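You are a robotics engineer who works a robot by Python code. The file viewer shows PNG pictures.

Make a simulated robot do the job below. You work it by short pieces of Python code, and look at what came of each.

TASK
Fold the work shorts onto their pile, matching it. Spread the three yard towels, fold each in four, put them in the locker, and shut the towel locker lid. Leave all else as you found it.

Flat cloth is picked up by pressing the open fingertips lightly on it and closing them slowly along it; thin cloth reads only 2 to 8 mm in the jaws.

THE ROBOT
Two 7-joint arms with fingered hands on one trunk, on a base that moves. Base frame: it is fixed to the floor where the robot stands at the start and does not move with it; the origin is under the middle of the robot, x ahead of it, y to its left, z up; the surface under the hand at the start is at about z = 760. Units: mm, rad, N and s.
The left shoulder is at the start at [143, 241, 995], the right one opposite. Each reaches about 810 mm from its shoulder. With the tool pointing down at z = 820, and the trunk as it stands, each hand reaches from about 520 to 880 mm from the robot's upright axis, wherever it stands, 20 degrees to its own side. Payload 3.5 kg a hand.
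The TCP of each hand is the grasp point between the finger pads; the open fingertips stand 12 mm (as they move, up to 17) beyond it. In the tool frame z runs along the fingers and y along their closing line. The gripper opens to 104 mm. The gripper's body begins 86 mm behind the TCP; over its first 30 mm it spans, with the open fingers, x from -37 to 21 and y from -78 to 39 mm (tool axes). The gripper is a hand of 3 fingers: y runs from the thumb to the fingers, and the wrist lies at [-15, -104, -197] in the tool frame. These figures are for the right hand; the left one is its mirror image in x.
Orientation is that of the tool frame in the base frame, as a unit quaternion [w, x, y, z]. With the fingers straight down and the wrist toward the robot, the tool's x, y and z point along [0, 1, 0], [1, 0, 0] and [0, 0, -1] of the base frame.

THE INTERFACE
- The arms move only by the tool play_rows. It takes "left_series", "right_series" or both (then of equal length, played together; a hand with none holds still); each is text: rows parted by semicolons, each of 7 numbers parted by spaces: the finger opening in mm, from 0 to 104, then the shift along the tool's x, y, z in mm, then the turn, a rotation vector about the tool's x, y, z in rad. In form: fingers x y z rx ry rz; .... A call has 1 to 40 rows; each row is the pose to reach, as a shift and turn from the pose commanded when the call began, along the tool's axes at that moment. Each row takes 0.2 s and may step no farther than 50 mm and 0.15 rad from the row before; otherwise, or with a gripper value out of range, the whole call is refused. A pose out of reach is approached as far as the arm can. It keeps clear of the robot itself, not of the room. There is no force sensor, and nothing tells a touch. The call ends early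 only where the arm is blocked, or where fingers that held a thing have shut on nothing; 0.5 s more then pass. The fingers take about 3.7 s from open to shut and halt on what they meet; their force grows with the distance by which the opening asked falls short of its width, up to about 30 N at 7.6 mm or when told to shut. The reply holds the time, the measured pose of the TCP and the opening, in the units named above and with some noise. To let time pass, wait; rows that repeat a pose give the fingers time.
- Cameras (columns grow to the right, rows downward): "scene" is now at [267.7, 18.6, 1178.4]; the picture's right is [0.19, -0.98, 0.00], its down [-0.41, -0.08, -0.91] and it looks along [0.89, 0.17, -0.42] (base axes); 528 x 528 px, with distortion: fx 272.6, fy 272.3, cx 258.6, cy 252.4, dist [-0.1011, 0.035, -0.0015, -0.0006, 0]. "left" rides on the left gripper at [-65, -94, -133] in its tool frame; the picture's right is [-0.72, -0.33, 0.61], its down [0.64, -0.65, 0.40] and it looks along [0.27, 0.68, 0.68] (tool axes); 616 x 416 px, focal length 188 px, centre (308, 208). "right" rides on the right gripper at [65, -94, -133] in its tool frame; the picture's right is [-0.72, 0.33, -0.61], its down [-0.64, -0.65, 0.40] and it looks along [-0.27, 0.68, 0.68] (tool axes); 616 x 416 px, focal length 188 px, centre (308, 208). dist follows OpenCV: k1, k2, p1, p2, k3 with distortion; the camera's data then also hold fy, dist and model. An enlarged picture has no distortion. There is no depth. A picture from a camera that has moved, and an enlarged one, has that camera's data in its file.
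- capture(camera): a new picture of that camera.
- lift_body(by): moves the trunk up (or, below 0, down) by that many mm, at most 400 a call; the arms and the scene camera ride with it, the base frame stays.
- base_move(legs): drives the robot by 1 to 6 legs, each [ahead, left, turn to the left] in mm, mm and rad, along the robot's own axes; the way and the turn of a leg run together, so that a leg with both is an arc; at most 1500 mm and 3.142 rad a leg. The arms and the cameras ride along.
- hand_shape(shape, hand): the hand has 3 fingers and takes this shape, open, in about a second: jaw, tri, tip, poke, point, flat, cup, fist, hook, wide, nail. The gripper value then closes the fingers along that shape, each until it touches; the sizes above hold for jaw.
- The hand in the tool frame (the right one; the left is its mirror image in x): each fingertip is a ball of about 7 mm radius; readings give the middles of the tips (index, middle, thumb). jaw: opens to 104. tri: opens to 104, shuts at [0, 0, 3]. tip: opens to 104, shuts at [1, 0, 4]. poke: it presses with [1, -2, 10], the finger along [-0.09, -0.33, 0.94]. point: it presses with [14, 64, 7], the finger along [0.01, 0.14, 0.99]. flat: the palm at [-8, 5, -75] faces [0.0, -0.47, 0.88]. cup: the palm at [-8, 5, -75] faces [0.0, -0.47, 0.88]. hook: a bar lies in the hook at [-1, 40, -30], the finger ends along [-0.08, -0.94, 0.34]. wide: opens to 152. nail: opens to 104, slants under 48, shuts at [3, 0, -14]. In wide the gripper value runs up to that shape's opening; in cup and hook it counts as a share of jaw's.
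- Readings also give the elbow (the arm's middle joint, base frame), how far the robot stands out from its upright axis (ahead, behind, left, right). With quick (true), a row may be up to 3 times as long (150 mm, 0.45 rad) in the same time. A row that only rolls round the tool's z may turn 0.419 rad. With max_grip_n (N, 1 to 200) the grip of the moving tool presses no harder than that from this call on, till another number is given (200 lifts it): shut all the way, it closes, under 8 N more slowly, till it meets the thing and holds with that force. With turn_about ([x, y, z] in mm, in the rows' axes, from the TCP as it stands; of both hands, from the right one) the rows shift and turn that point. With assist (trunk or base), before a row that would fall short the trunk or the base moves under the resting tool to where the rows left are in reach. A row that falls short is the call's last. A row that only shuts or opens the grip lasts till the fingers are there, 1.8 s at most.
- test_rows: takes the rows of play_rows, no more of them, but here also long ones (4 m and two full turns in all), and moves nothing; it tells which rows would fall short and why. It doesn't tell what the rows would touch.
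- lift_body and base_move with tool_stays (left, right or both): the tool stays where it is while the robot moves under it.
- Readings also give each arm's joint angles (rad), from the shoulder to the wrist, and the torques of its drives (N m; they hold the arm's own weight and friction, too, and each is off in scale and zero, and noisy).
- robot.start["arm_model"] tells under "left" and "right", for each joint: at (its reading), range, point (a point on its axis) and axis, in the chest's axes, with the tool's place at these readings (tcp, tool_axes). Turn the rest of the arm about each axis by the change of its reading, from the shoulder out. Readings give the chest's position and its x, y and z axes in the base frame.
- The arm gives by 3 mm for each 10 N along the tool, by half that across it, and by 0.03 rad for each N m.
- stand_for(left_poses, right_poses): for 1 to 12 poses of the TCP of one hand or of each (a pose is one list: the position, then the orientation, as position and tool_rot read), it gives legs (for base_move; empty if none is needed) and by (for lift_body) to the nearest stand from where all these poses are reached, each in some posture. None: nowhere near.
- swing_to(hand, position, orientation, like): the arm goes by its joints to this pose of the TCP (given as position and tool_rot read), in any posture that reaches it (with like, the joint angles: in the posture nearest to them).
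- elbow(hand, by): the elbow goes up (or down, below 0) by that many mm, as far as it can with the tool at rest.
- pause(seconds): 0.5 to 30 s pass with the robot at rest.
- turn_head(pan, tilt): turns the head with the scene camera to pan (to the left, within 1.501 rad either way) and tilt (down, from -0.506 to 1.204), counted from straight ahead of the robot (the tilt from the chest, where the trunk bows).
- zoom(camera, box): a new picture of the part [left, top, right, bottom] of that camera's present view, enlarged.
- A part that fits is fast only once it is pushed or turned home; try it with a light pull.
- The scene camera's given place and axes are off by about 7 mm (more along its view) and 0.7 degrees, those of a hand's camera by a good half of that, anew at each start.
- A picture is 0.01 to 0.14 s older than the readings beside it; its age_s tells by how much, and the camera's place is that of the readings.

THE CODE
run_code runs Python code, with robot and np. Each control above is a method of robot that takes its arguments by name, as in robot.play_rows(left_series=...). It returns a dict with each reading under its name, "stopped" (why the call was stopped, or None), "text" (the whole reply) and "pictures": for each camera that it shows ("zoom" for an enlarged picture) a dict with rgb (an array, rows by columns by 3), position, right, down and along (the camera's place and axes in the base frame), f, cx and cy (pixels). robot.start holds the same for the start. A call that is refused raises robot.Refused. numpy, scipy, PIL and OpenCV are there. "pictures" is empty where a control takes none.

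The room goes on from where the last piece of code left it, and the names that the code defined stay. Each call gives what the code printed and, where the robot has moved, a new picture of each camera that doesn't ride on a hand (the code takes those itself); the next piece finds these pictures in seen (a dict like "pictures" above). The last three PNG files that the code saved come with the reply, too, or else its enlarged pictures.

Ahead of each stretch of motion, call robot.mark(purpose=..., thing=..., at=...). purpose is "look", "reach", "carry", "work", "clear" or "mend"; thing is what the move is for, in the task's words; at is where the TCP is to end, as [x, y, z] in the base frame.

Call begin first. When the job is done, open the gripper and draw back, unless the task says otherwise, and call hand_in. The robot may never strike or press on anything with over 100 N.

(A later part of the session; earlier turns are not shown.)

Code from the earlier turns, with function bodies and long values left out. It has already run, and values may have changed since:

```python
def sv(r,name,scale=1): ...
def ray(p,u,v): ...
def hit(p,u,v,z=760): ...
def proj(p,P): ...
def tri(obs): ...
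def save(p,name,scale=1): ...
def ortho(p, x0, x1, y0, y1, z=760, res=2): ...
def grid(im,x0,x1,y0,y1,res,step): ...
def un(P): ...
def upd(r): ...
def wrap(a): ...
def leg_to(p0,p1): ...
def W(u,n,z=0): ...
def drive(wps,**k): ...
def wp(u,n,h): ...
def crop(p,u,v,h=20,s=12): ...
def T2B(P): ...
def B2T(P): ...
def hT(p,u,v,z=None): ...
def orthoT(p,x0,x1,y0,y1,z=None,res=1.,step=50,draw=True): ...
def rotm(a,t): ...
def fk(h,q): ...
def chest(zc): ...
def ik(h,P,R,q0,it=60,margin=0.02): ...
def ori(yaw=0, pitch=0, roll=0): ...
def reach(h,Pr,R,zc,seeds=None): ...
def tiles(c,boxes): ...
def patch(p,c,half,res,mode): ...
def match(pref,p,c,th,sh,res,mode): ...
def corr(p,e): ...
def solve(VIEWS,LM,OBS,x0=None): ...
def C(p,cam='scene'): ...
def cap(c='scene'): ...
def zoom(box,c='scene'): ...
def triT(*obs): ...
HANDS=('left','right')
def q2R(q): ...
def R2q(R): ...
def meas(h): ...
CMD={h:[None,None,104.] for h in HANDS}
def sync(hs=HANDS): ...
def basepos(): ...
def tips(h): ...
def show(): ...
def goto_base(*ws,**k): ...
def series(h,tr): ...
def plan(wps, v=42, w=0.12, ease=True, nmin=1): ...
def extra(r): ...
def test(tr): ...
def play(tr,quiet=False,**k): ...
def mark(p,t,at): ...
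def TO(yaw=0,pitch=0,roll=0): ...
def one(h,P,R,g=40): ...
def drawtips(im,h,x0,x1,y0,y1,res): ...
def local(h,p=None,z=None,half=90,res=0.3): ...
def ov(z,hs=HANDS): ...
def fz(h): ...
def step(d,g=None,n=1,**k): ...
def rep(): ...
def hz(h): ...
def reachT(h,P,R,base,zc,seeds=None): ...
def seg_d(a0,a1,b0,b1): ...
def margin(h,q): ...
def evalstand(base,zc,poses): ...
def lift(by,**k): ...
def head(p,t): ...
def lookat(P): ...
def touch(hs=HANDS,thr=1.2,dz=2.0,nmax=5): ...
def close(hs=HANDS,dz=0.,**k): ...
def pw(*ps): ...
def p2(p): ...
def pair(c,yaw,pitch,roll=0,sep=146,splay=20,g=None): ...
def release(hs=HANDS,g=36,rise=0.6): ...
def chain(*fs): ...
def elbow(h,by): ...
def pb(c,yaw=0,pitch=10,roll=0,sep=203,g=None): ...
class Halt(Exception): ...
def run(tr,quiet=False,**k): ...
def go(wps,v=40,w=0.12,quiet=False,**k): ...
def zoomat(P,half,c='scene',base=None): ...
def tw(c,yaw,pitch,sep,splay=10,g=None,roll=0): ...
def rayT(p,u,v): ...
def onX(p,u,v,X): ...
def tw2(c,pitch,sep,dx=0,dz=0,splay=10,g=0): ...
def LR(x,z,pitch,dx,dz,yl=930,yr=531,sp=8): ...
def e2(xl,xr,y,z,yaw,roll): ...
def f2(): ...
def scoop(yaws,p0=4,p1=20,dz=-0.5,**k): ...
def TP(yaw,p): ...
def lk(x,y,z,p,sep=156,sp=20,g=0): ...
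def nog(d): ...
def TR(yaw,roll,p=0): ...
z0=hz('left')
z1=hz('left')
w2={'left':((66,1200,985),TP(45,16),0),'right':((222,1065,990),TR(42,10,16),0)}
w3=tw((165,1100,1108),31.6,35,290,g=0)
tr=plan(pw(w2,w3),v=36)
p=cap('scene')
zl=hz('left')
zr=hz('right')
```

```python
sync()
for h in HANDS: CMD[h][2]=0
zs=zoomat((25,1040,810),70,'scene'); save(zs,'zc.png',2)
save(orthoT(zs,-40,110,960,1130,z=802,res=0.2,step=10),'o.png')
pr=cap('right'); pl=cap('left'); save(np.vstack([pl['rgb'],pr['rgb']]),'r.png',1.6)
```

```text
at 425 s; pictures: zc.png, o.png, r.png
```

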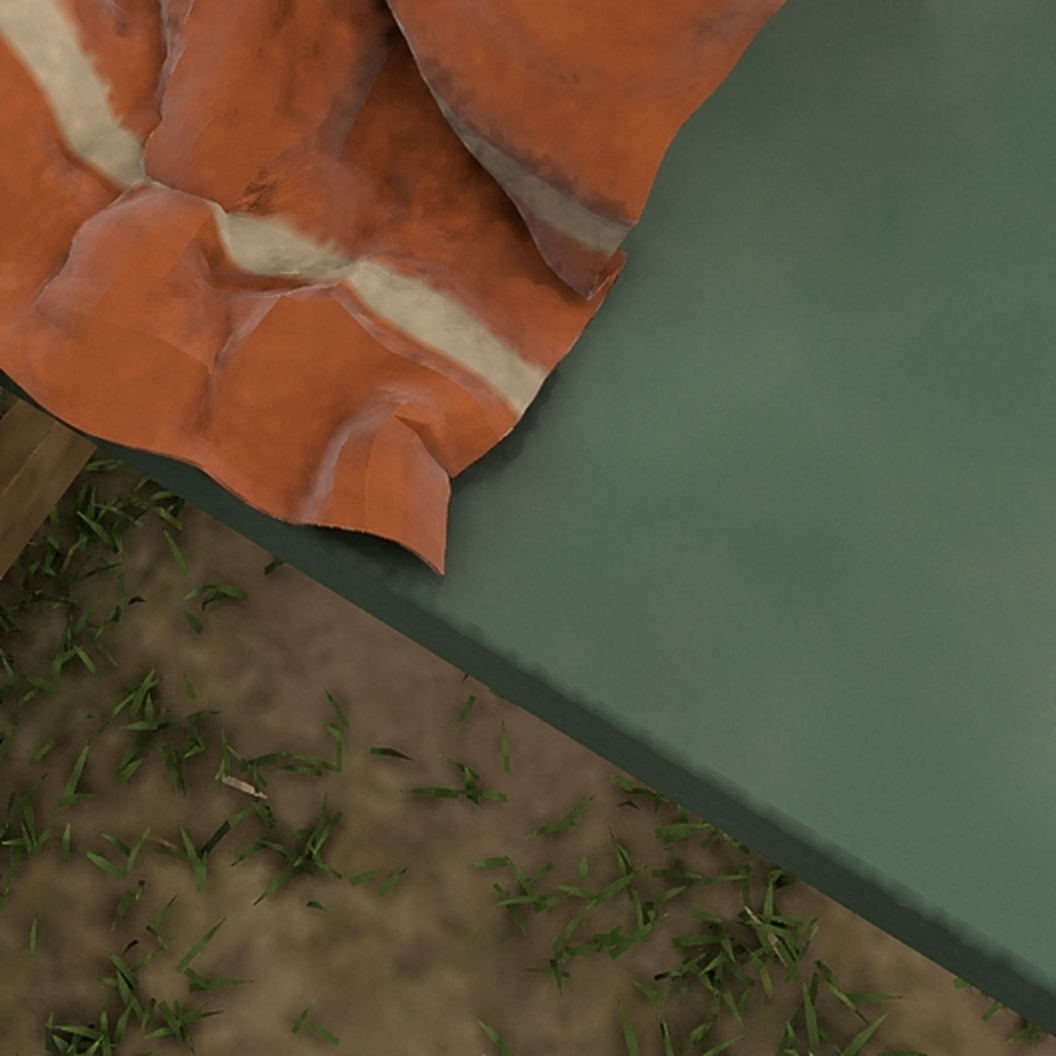

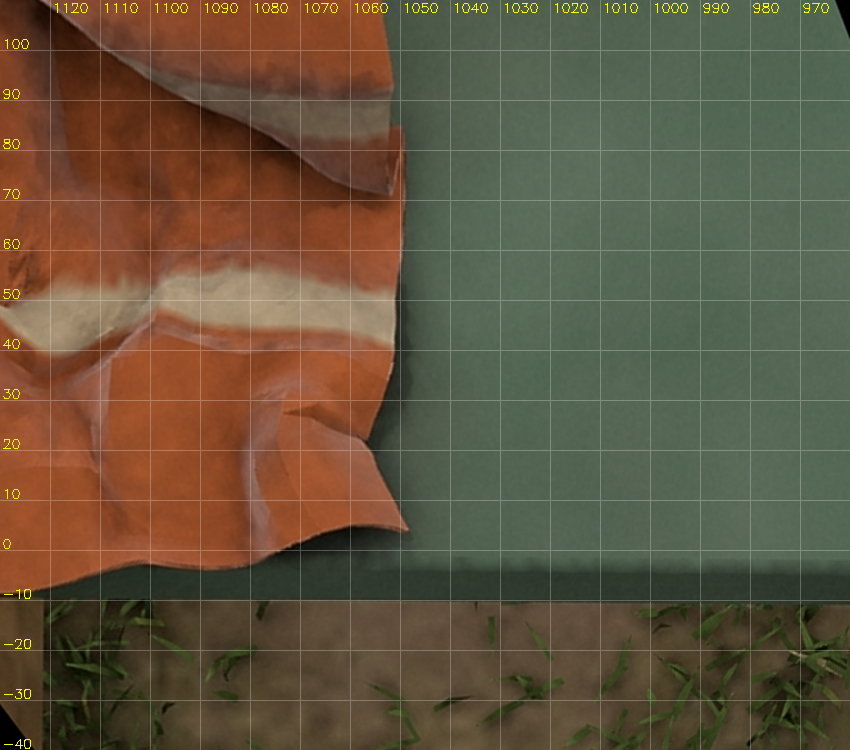

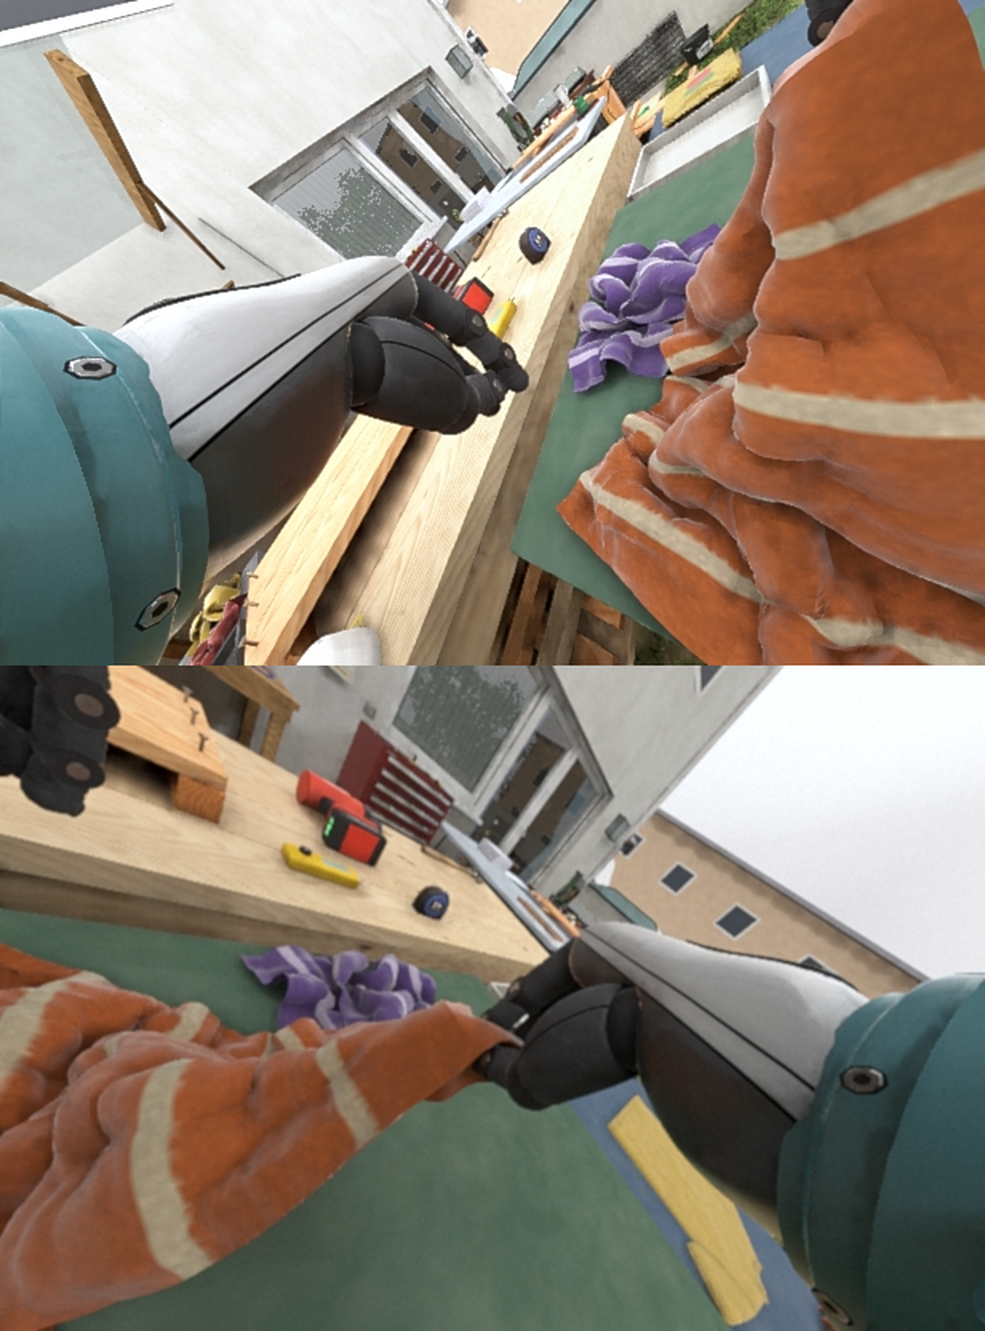

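```python
for yaw in (45,55,65):
    print(yaw,evalstand((-334.5,853.3,31.6),1147,[{'left':(np.array([27,1085,810.]),TP(yaw,0))}]))
tr=plan({'left':[((35,1130,930),TP(50,6),28),((28,1084,845),TP(58,0),40)]},v=36); r=test(tr)
```

```text
45 ['0.13,e2.0']
55 ['0.05,e1.9']
65 ['0.06,e1.9']
every row is in reach
left fingertips at the last pose, as now bent (base frame): [[1809.0, 224.0, 842.0], [1827.0, 238.0, 843.0], [1820.0, 226.0, 848.0]]
at 425 s; pictures: scene
```

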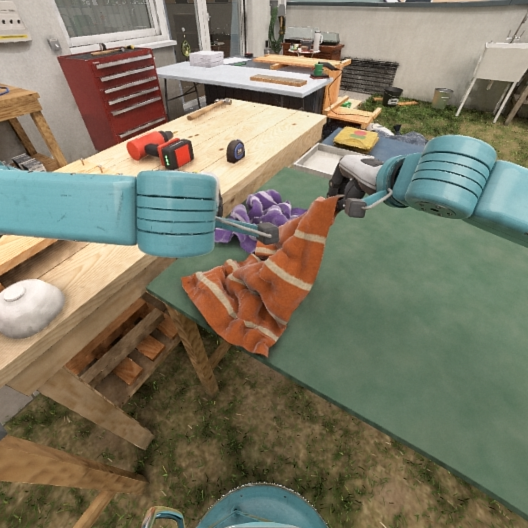

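```python
mark('mend','orange yard towel',(33,1081,809.5))
go({'left':[((36,1130,930),TP(46,6),28),((32,1082,842),TP(50,0),40)]},v=36)
a=local('left',z=803,half=70,res=0.25); save(a,'loc.png')
```

```text
left [  31.3 1081.6  841.5] err [-0.7 -0.4 -0.5] rot [ 0.1 -0.1 -0.1] grip 39.9 tipz [837.4 838.3 838.1] elb [-137. 1269. 1101.] q [ 1.63  0.12 -1.83  1.97  0.83 -1.76  2.21]
right [ 225.3 1042.4 1018.5] err [-0.3  0.2  0.1] rot [-0.1  0.1  0. ] grip 0.3 tipz [1016.9 1016.2 1017.2] elb [ 158.  638. 1100.] q [ 1.51  0.82 -1.22  2.11  0.67 -1.25  1.18]
base [-334.5  853.3   31.6] chest 1147.7 t 427.0
at 427 s; pictures: scene, loc.png
```

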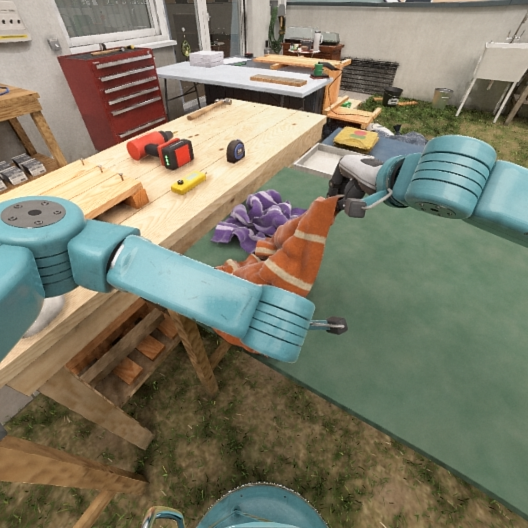

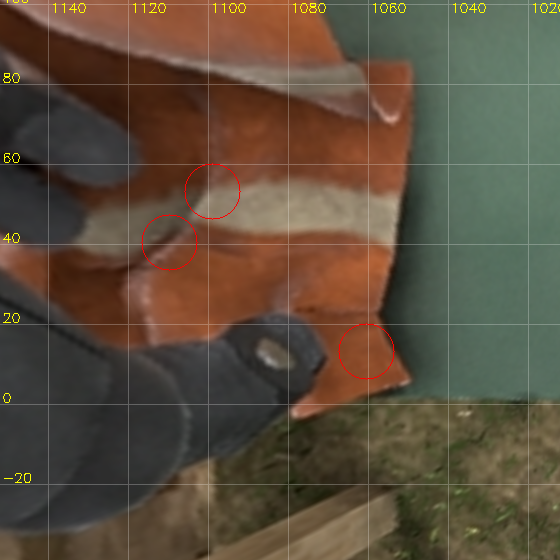

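```python
go({'left':[((34,1085,809.3),None,40)]},v=18,quiet=True); rep(); print(tips('left').round(1))
z0=hz('left')
close(('left',)); print(tips('left').round(1))
z1=hz('left'); save(np.hstack([z0['rgb'],z1['rgb']]),'h0.png',1.3)
```

```text
l cmd 809.3 z 812.0 err [-0.4 -0.2  2.7] g 40.8 tq [9.1 0.3 0. ] | r cmd 1018.4 z 1018.5 err [-0.5 -0.   0.1] g 0.3 tq [9.9 1.2 0.5]
[[  55.5 1102.   807.9]
 [  42.7 1112.8  808.8]
 [  14.2 1063.3  809.4]]
left [  34.  1085.2  811.5] err [-0.   0.2  2.2] rot [ 0.2 -0.3 -0.2] grip 5.1 tipz [808.9 809.  810.7] elb [-138. 1267. 1087.] q [ 1.59  0.12 -1.9   1.93  0.78 -1.7   2.23]
right [ 225.2 1042.1 1018.4] err [-0.4 -0.1  0. ] rot [-0.1  0.1  0. ] grip 0.3 tipz [1016.8 1016.1 1017.1] elb [ 158.  638. 1100.] q [ 1.51  0.82 -1.22  2.11  0.67 -1.25  1.18]
base [-334.5  853.3   31.6] chest 1147.2 t 430.8
[[  42.7 1088.8  808.9]
 [  30.2 1097.7  809. ]
 [  29.3 1080.9  810.7]]
at 431 s; pictures: scene, h0.png
```

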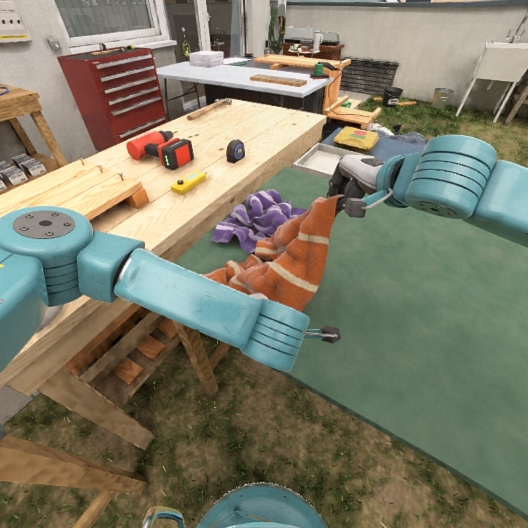

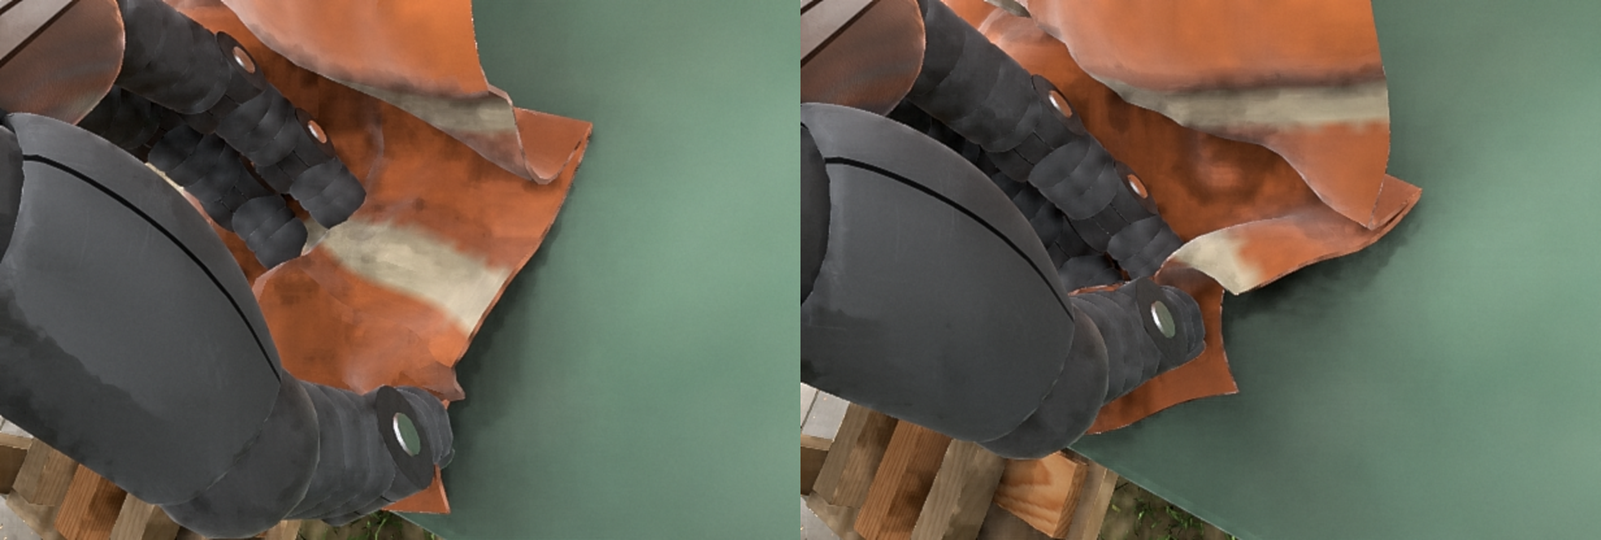

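```python
mark('work','orange yard towel: lift and spread',(165,1100,1100))
w1={'left':((48,1120,900),TP(42,8),0),'right':((230,1025,1040),TR(42,4,22),0)}
w2={'left':((72,1185,1010),TP(30,22),0),'right':((236,1000,1075),TR(42,0,30),0)}
w3=tw((165,1100,1105),31.6,35,280,g=0)
go(pw(w1,w2,w3),v=38)
p=cap('scene'); save(p,'s.png',2)
pr=cap('right'); pl=cap('left'); save(pl,'l.png',2); save(pr,'r.png',2)
```

```text
left [  91.5 1218.8 1105.7] err [-0.2 -0.4  0.7] rot [ 0.1 -0.1 -0.3] grip 3.0 tipz [1107.5 1108.  1101.2] elb [-266. 1362. 1246.] q [ 2.18  0.64 -1.77  2.24  0.6  -1.39  1.58]
right [ 237.8  980.5 1105.3] err [-0.5 -0.2  0.3] rot [-0.1  0.2 -0.1] grip 0.0 tipz [1104.5 1106.6 1104.2] elb [ 147.  589. 1130.] q [ 1.62  0.99 -1.15  2.33  0.57 -1.35  1.09]
base [-334.5  853.3   31.6] chest 1147.5 t 433.5
at 434 s; pictures: scene, s.png, l.png, r.png
```

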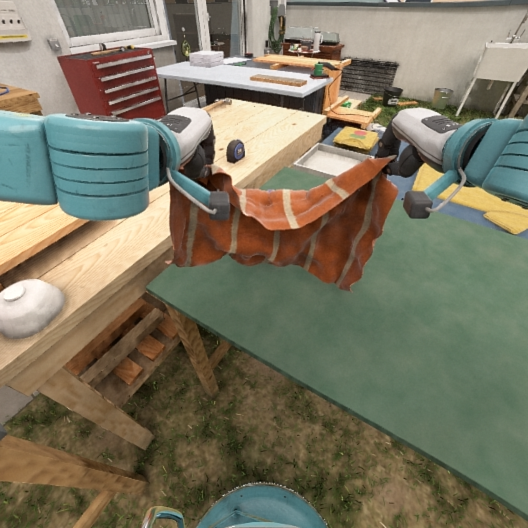

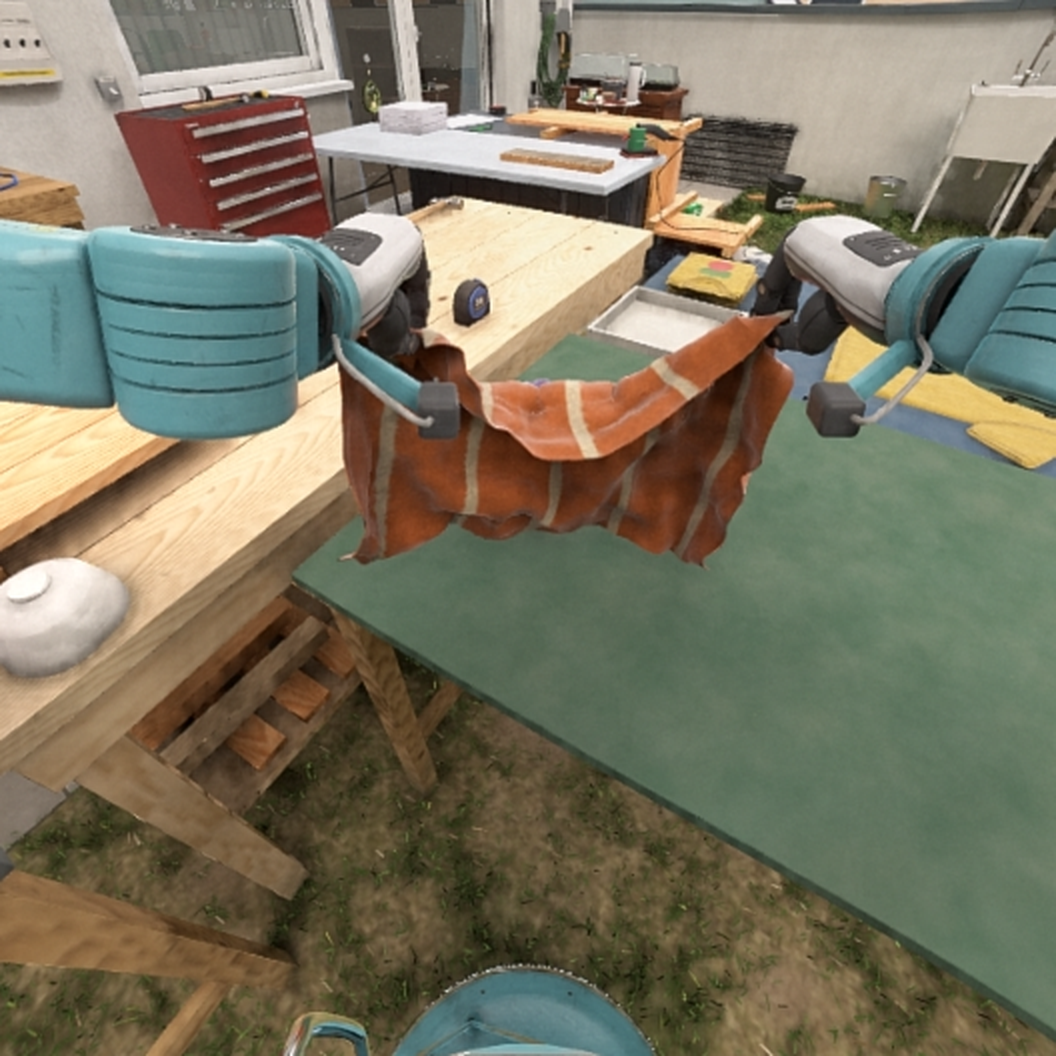

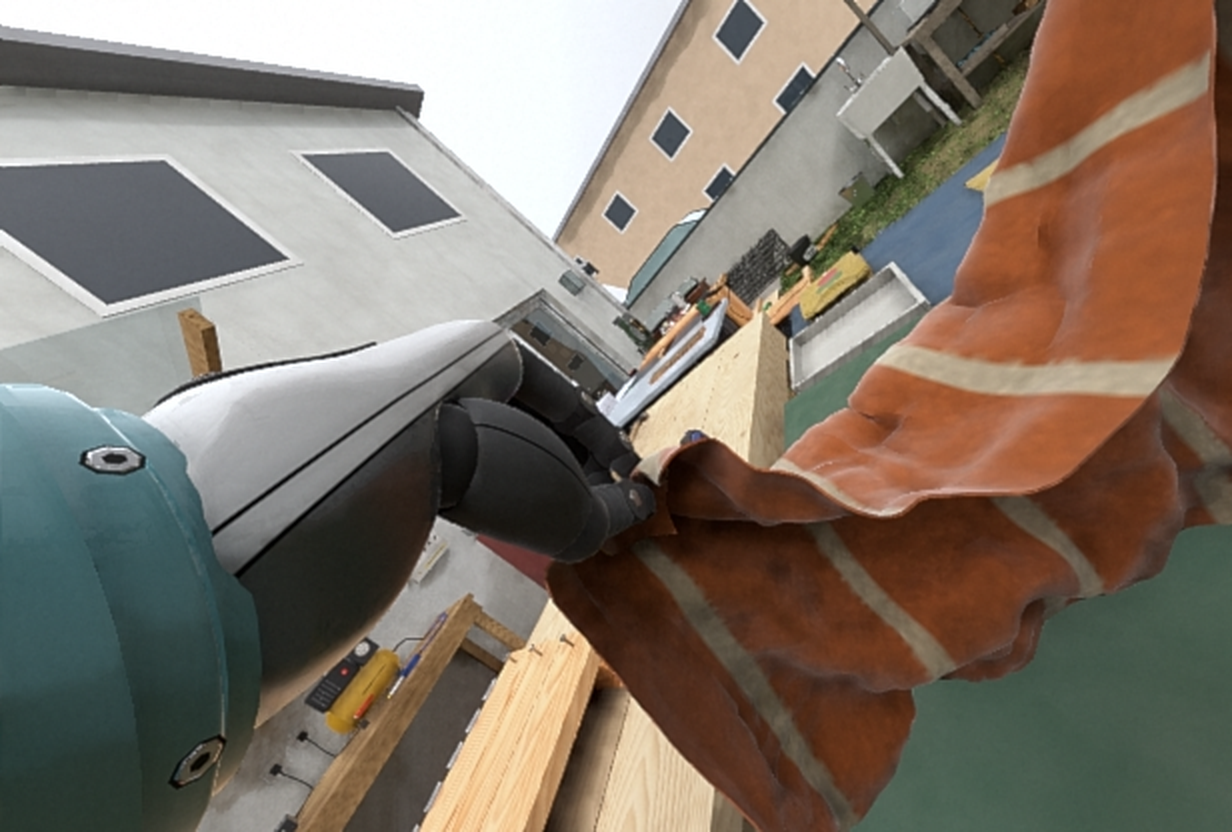

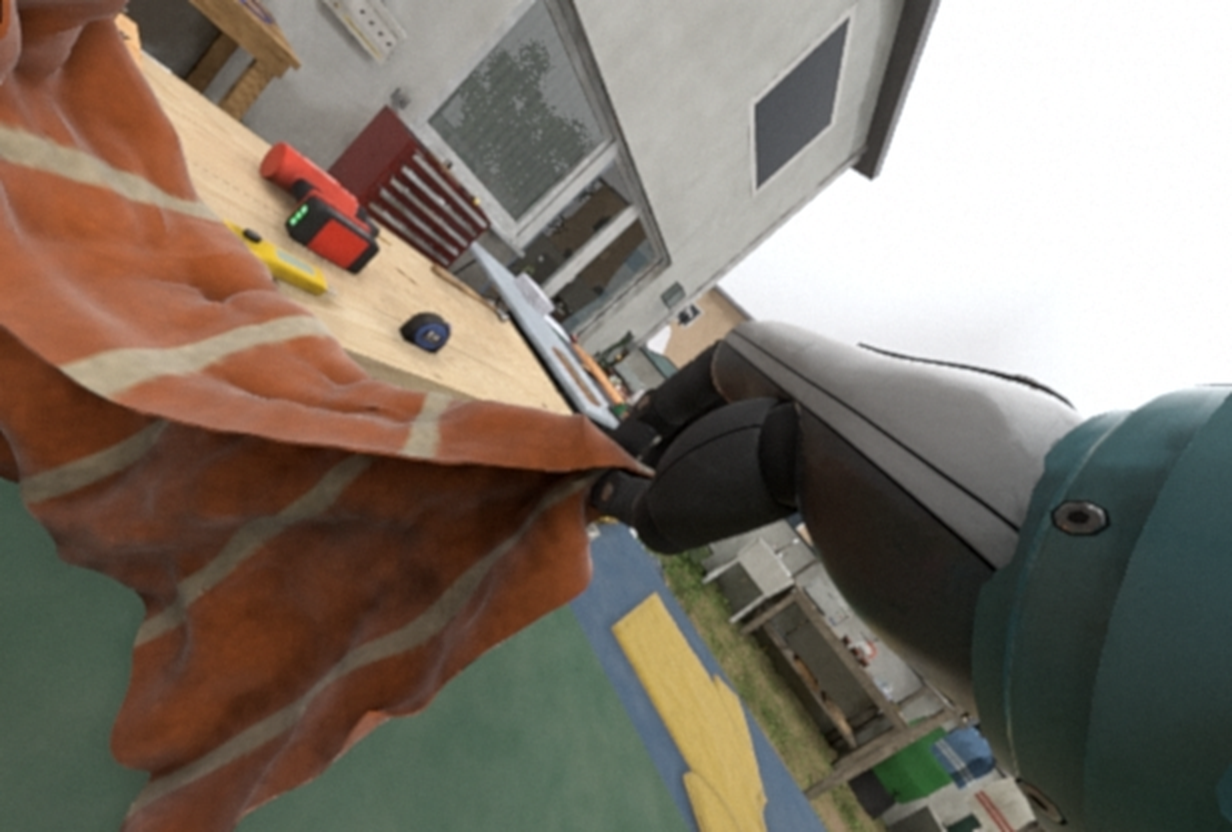

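```python
mark('carry','orange yard towel',(370,730,1080))
goto_base((-380,735,0))
for h in HANDS: CMD[h][2]=0
go(pw(tw((372,730,1085),0,35,345,g=0)),v=40)
p=cap('scene'); save(p,'s.png',2)
pl=cap('left'); pr=cap('right')
save(pl,'l.png',2); save(pr,'r.png',2)
```

```text
[[ -77.02 -102.73   -0.55]]
[1676.7, 752.1, -2.023] want [1674.465  749.804   -2.012]
left [ 372.3  902.  1085. ] err [ 0.3 -0.5  0. ] rot [ 0.   0.1 -0.2] grip 2.7 tipz [1086.8 1087.3 1080.5] elb [ -34. 1118. 1208.] q [ 2.02  0.59 -1.85  1.43  0.62 -0.72  1.23]
right [ 371.5  557.8 1084.8] err [-0.5  0.3 -0.2] rot [-0.2  0.   0.2] grip 0.0 tipz [1084.5 1086.2 1084. ] elb [ -35.  352. 1123.] q [ 1.64  0.57 -1.24  1.41  0.55 -0.88  0.8 ]
base [-383.2  735.9   -0.6] chest 1147.9 t 438.5
at 439 s; pictures: scene, s.png, l.png, r.png
```

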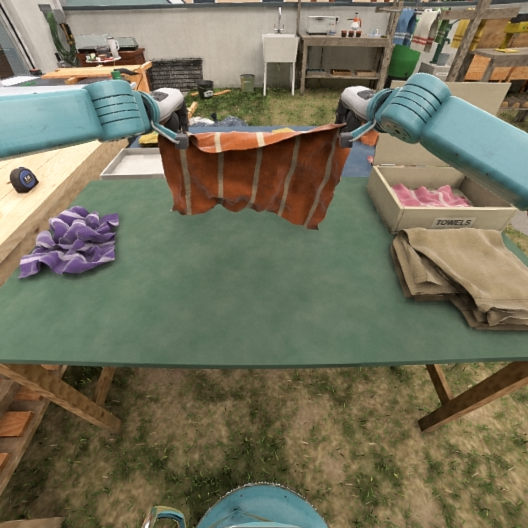

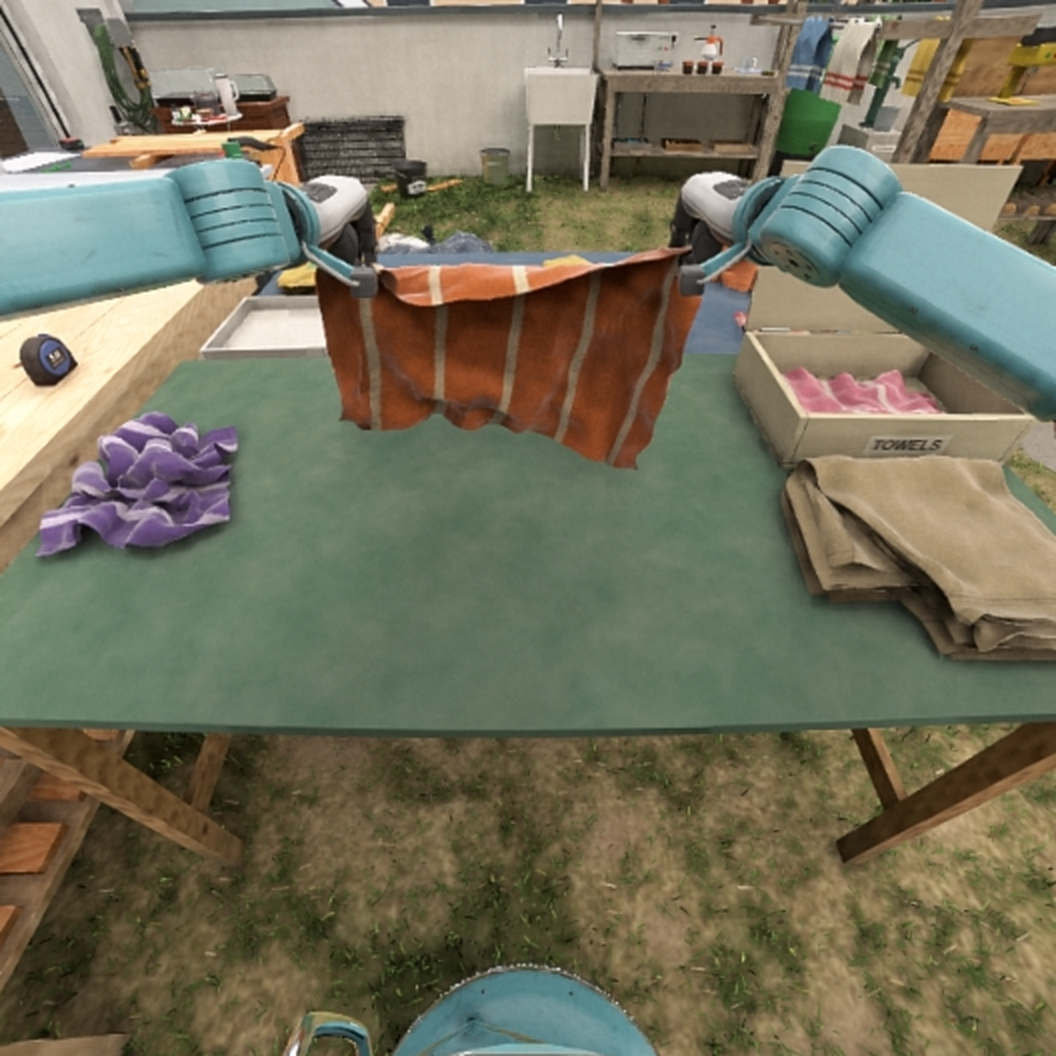

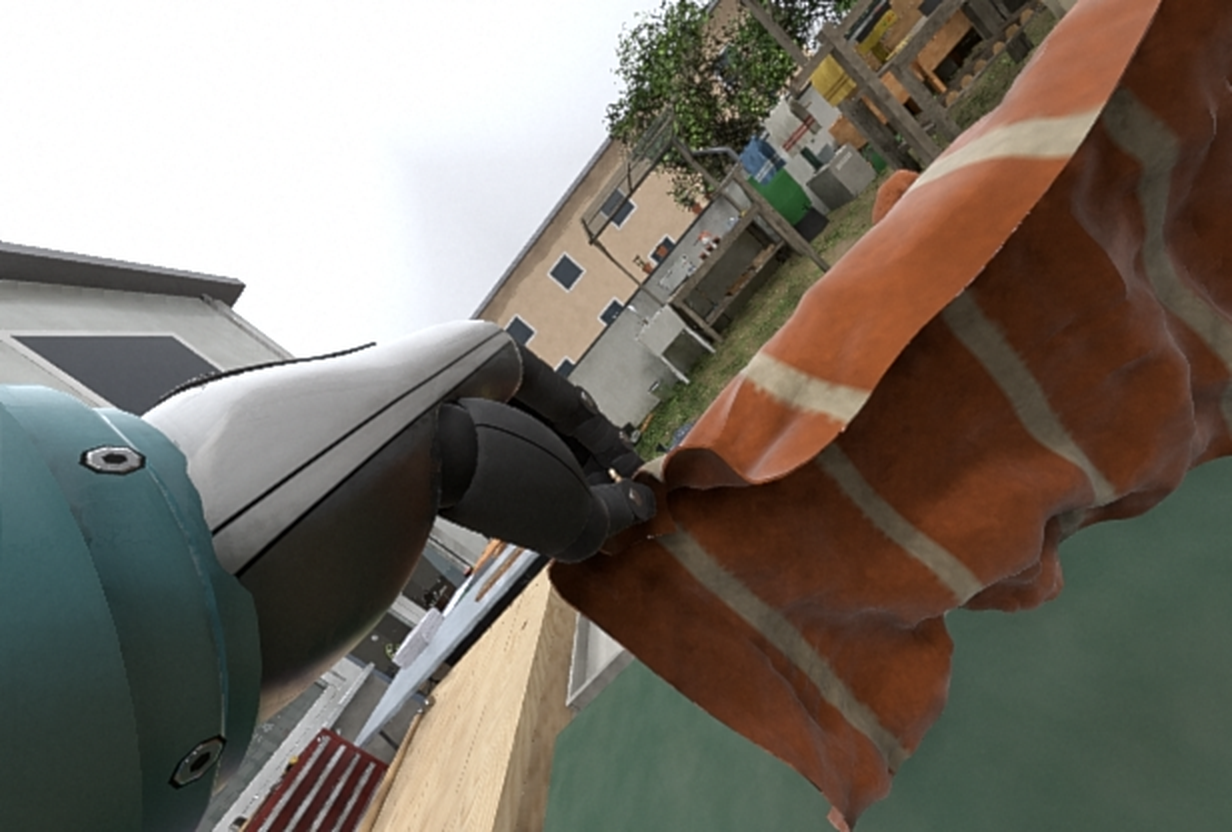

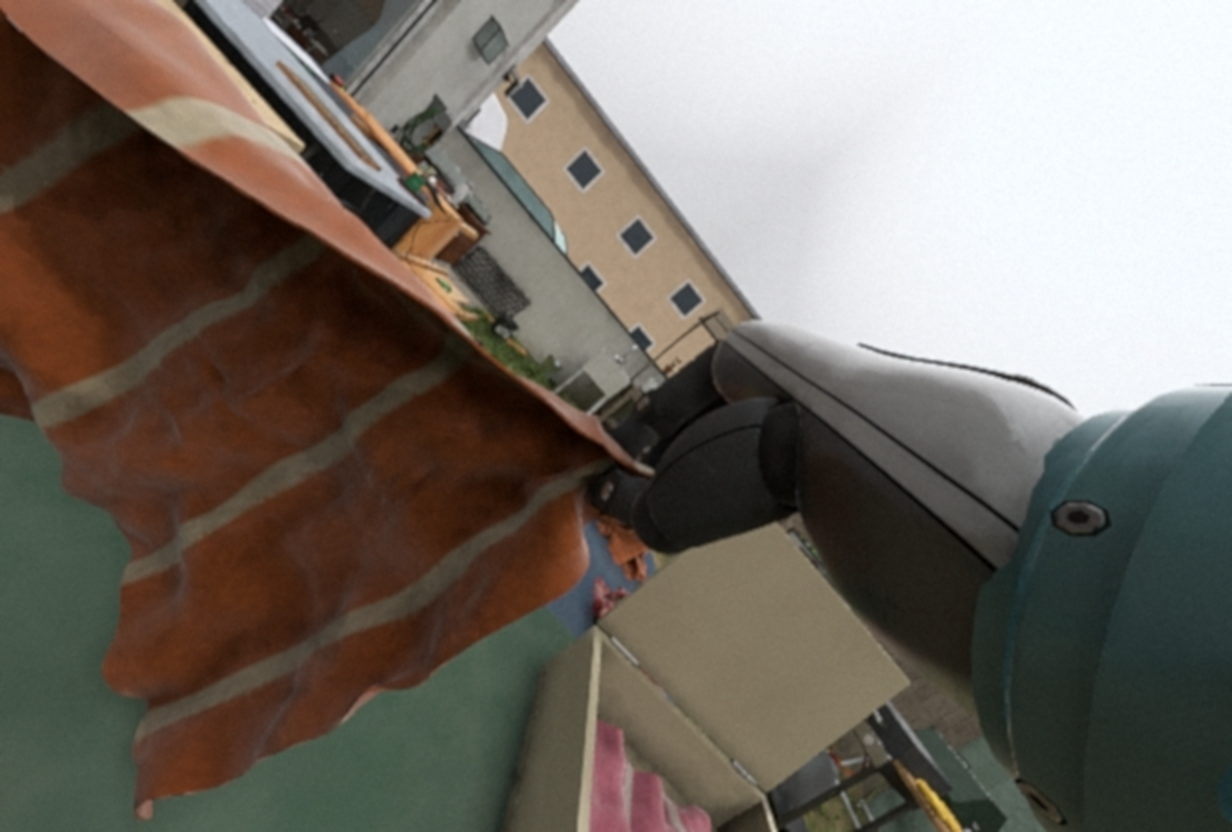

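```python
print(triT((p,637,468),(pr,145,817)), triT((p,342,420),(pl,843,830)))
print(triT((p,612,463),(pr,140,732)), triT((p,558,441),(pr,125,577)), triT((p,498,425),(pr,35,420)), triT((p,376,430),(pl,900,765)))
```

```text
(array([342.5, 577.1, 819.9]), array([-0.8, -0.2,  0.8,  2.5])) (array([355.1, 958.9, 895.2]), array([ 0.1,  0. , -0.1,  0.1]))
(array([366. , 608. , 810.3]), array([-1.2, -0.5,  0.6,  3.8])) (array([401.8, 681.5, 823.6]), array([-1.2, -1. , -0.8,  4.1])) (array([401.9, 767.3, 859.2]), array([-1.9, -3. , -5.9,  8.7])) (array([381.9, 926.6, 858.5]), array([ 0.1, -0. , -0.1,  0.1]))
at 439 s; pictures: none, as the robot has not moved
```

```python
def LR2(xl,zl,xr,zr,pitch,yl,yr,sp=10,g=0):
    return {'left':((xl,yl,zl),TO(-sp,pitch),g),'right':((xr,yr,zr),TO(sp,pitch),g)}
ws=[LR2(340,1008,340,1052,35,897,553),LR2(218,884,216,928,30,896,552),LR2(163,834,145,860,25,897,551),LR2(136,815,86,815,21,896,552)]
mark('work','orange yard towel: lay it out flat',(110,725,815))
go(pw(*ws),v=30)
p=cap('scene'); 
save(orthoT(p,0,480,440,1020,z=803,res=0.6),'o.png')
zl=hz('left'); zr=hz('right'); save(np.hstack([zl['rgb'],zr['rgb']]),'h0.png',1.3)
```

```text
left [136.1 895.6 814.6] err [ 0.1 -0.4 -0.4] rot [-0.3  0.3  0.1] grip 2.7 tipz [814.2 815.2 811.3] elb [ -78. 1179. 1079.] q [ 1.5   0.83 -1.98  2.15 -0.02 -1.19  1.72]
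right [ 85.4 551.7 815.3] err [-0.6 -0.3  0.3] rot [-0.1  0.4  0.1] grip 0.0 tipz [813.7 814.4 815.8] elb [-170.  259. 1010.] q [ 0.94  0.99 -1.42  2.31 -0.11 -1.2   1.37]
base [-383.2  735.9   -0.6] chest 1147.8 t 443.3
at 443 s; pictures: scene, o.png, h0.png
```

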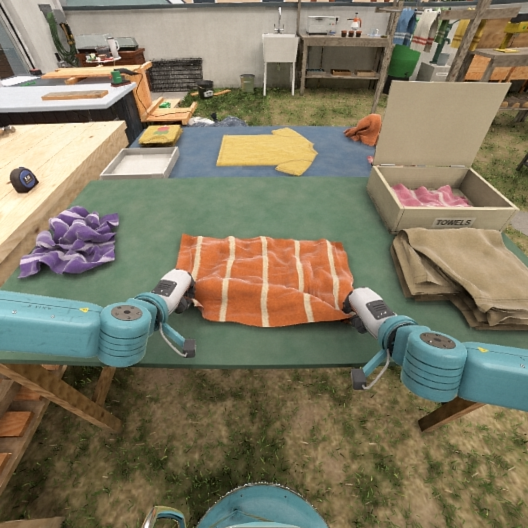

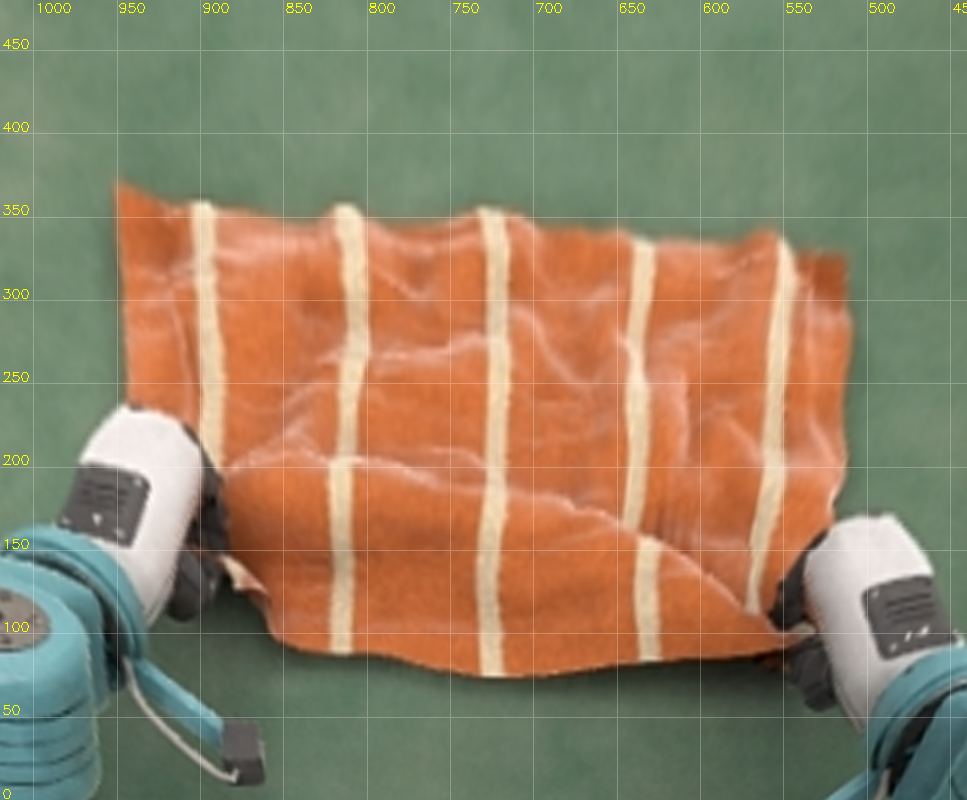

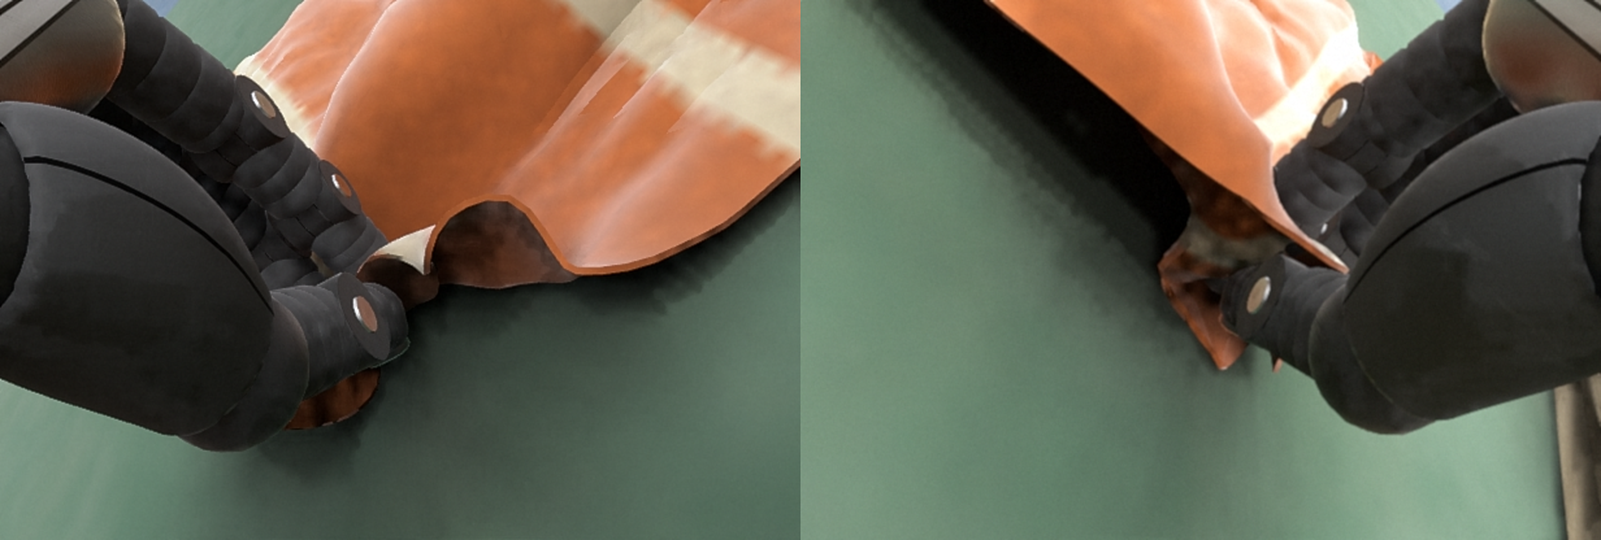

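```python
mark('clear','orange yard towel',(150,725,880))
def f2():
    return plan({'left':[((122,908,840),TO(-10,20),40),((170,935,885),TO(-10,10),34)],
                 'right':[((70,538,840),TO(10,20),40),((130,505,885),TO(10,10),34)]},v=40)
run(chain(lambda:release(g=40,rise=0.45),f2))
p=cap('scene'); 
save(orthoT(p,0,480,440,1020,z=803,res=0.6),'o.png')
zl=zoomat((125,915,810),60,'left'); zr=zoomat((95,540,810),60,'right'); save(np.hstack([zl['rgb'],zr['rgb']]),'h0.png',1.3)
```

```text
left [170.  935.2 884.1] err [-0.   0.2 -0.9] rot [-0.2  0.  -0. ] grip 33.6 tipz [885.  883.9 876.7] elb [ -91. 1203. 1143.] q [ 1.8   0.94 -1.92  2.09  0.58 -0.98  1.38]
right [129.6 505.3 885.6] err [-0.4  0.3  0.6] rot [-0.1 -0.2  0. ] grip 33.0 tipz [885.6 886.2 877. ] elb [-159.  239. 1069.] q [ 1.21  1.09 -1.26  2.23  0.56 -1.13  1.06]
base [-383.2  735.9   -0.6] chest 1147.7 t 448.6
at 449 s; pictures: scene, o.png, h0.png
```

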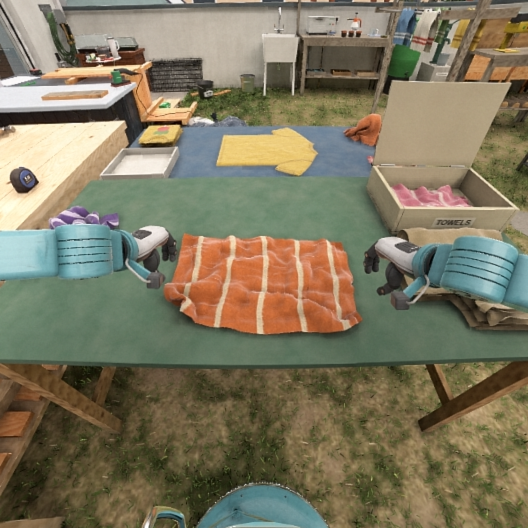

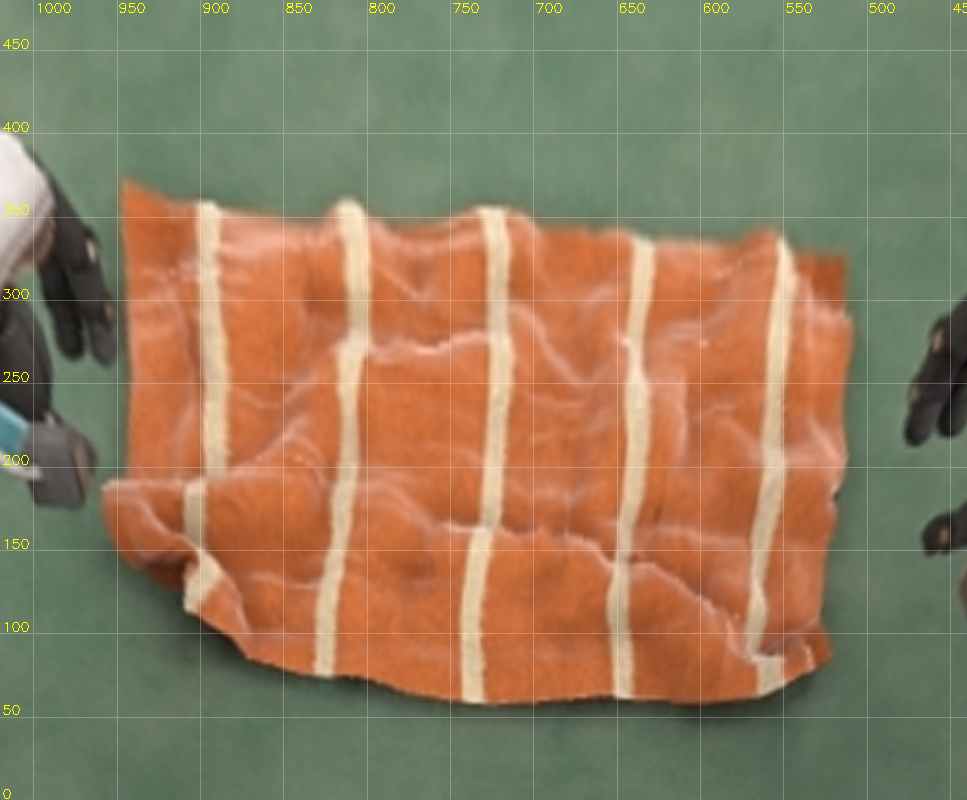

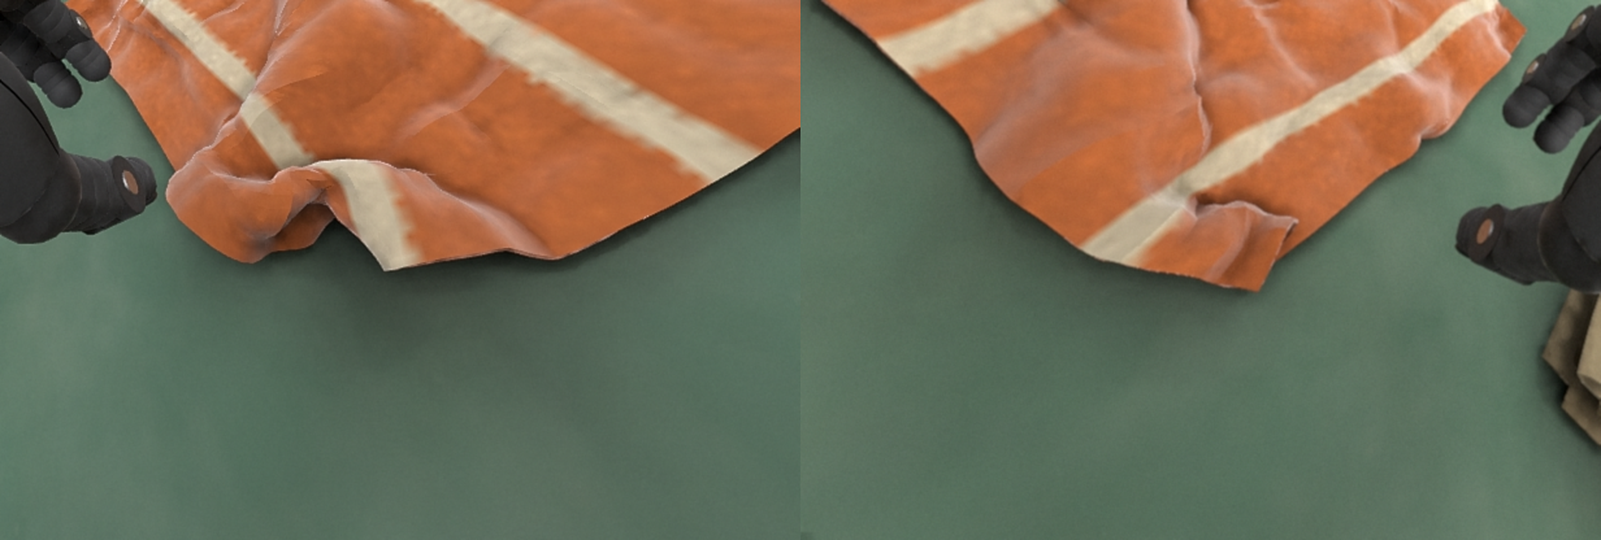

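```python
zl=zoomat((140,925,812),42,'left'); save(zl,'za.png',2)
zs=zoomat((140,925,812),45,'scene'); save(zs,'zb.png',2)
zr=zoomat((140,925,812),50,'right'); save(zr,'zc.png',2)
```

```text
Traceback (most recent call last):
  File "code160", line 3, in <module>
    zr=zoomat((140,925,812),50,'right'); save(zr,'zc.png',2)
                                         ~~~~^^^^^^^^^^^^^^^
  File "code3", line 32, in save
    im=Image.fromarray(p['rgb'] if isinstance(p,dict) else p)
AttributeError: 'NoneType' object has no attribute '__array_interface__'
at 449 s; pictures: za.png, zb.png
```

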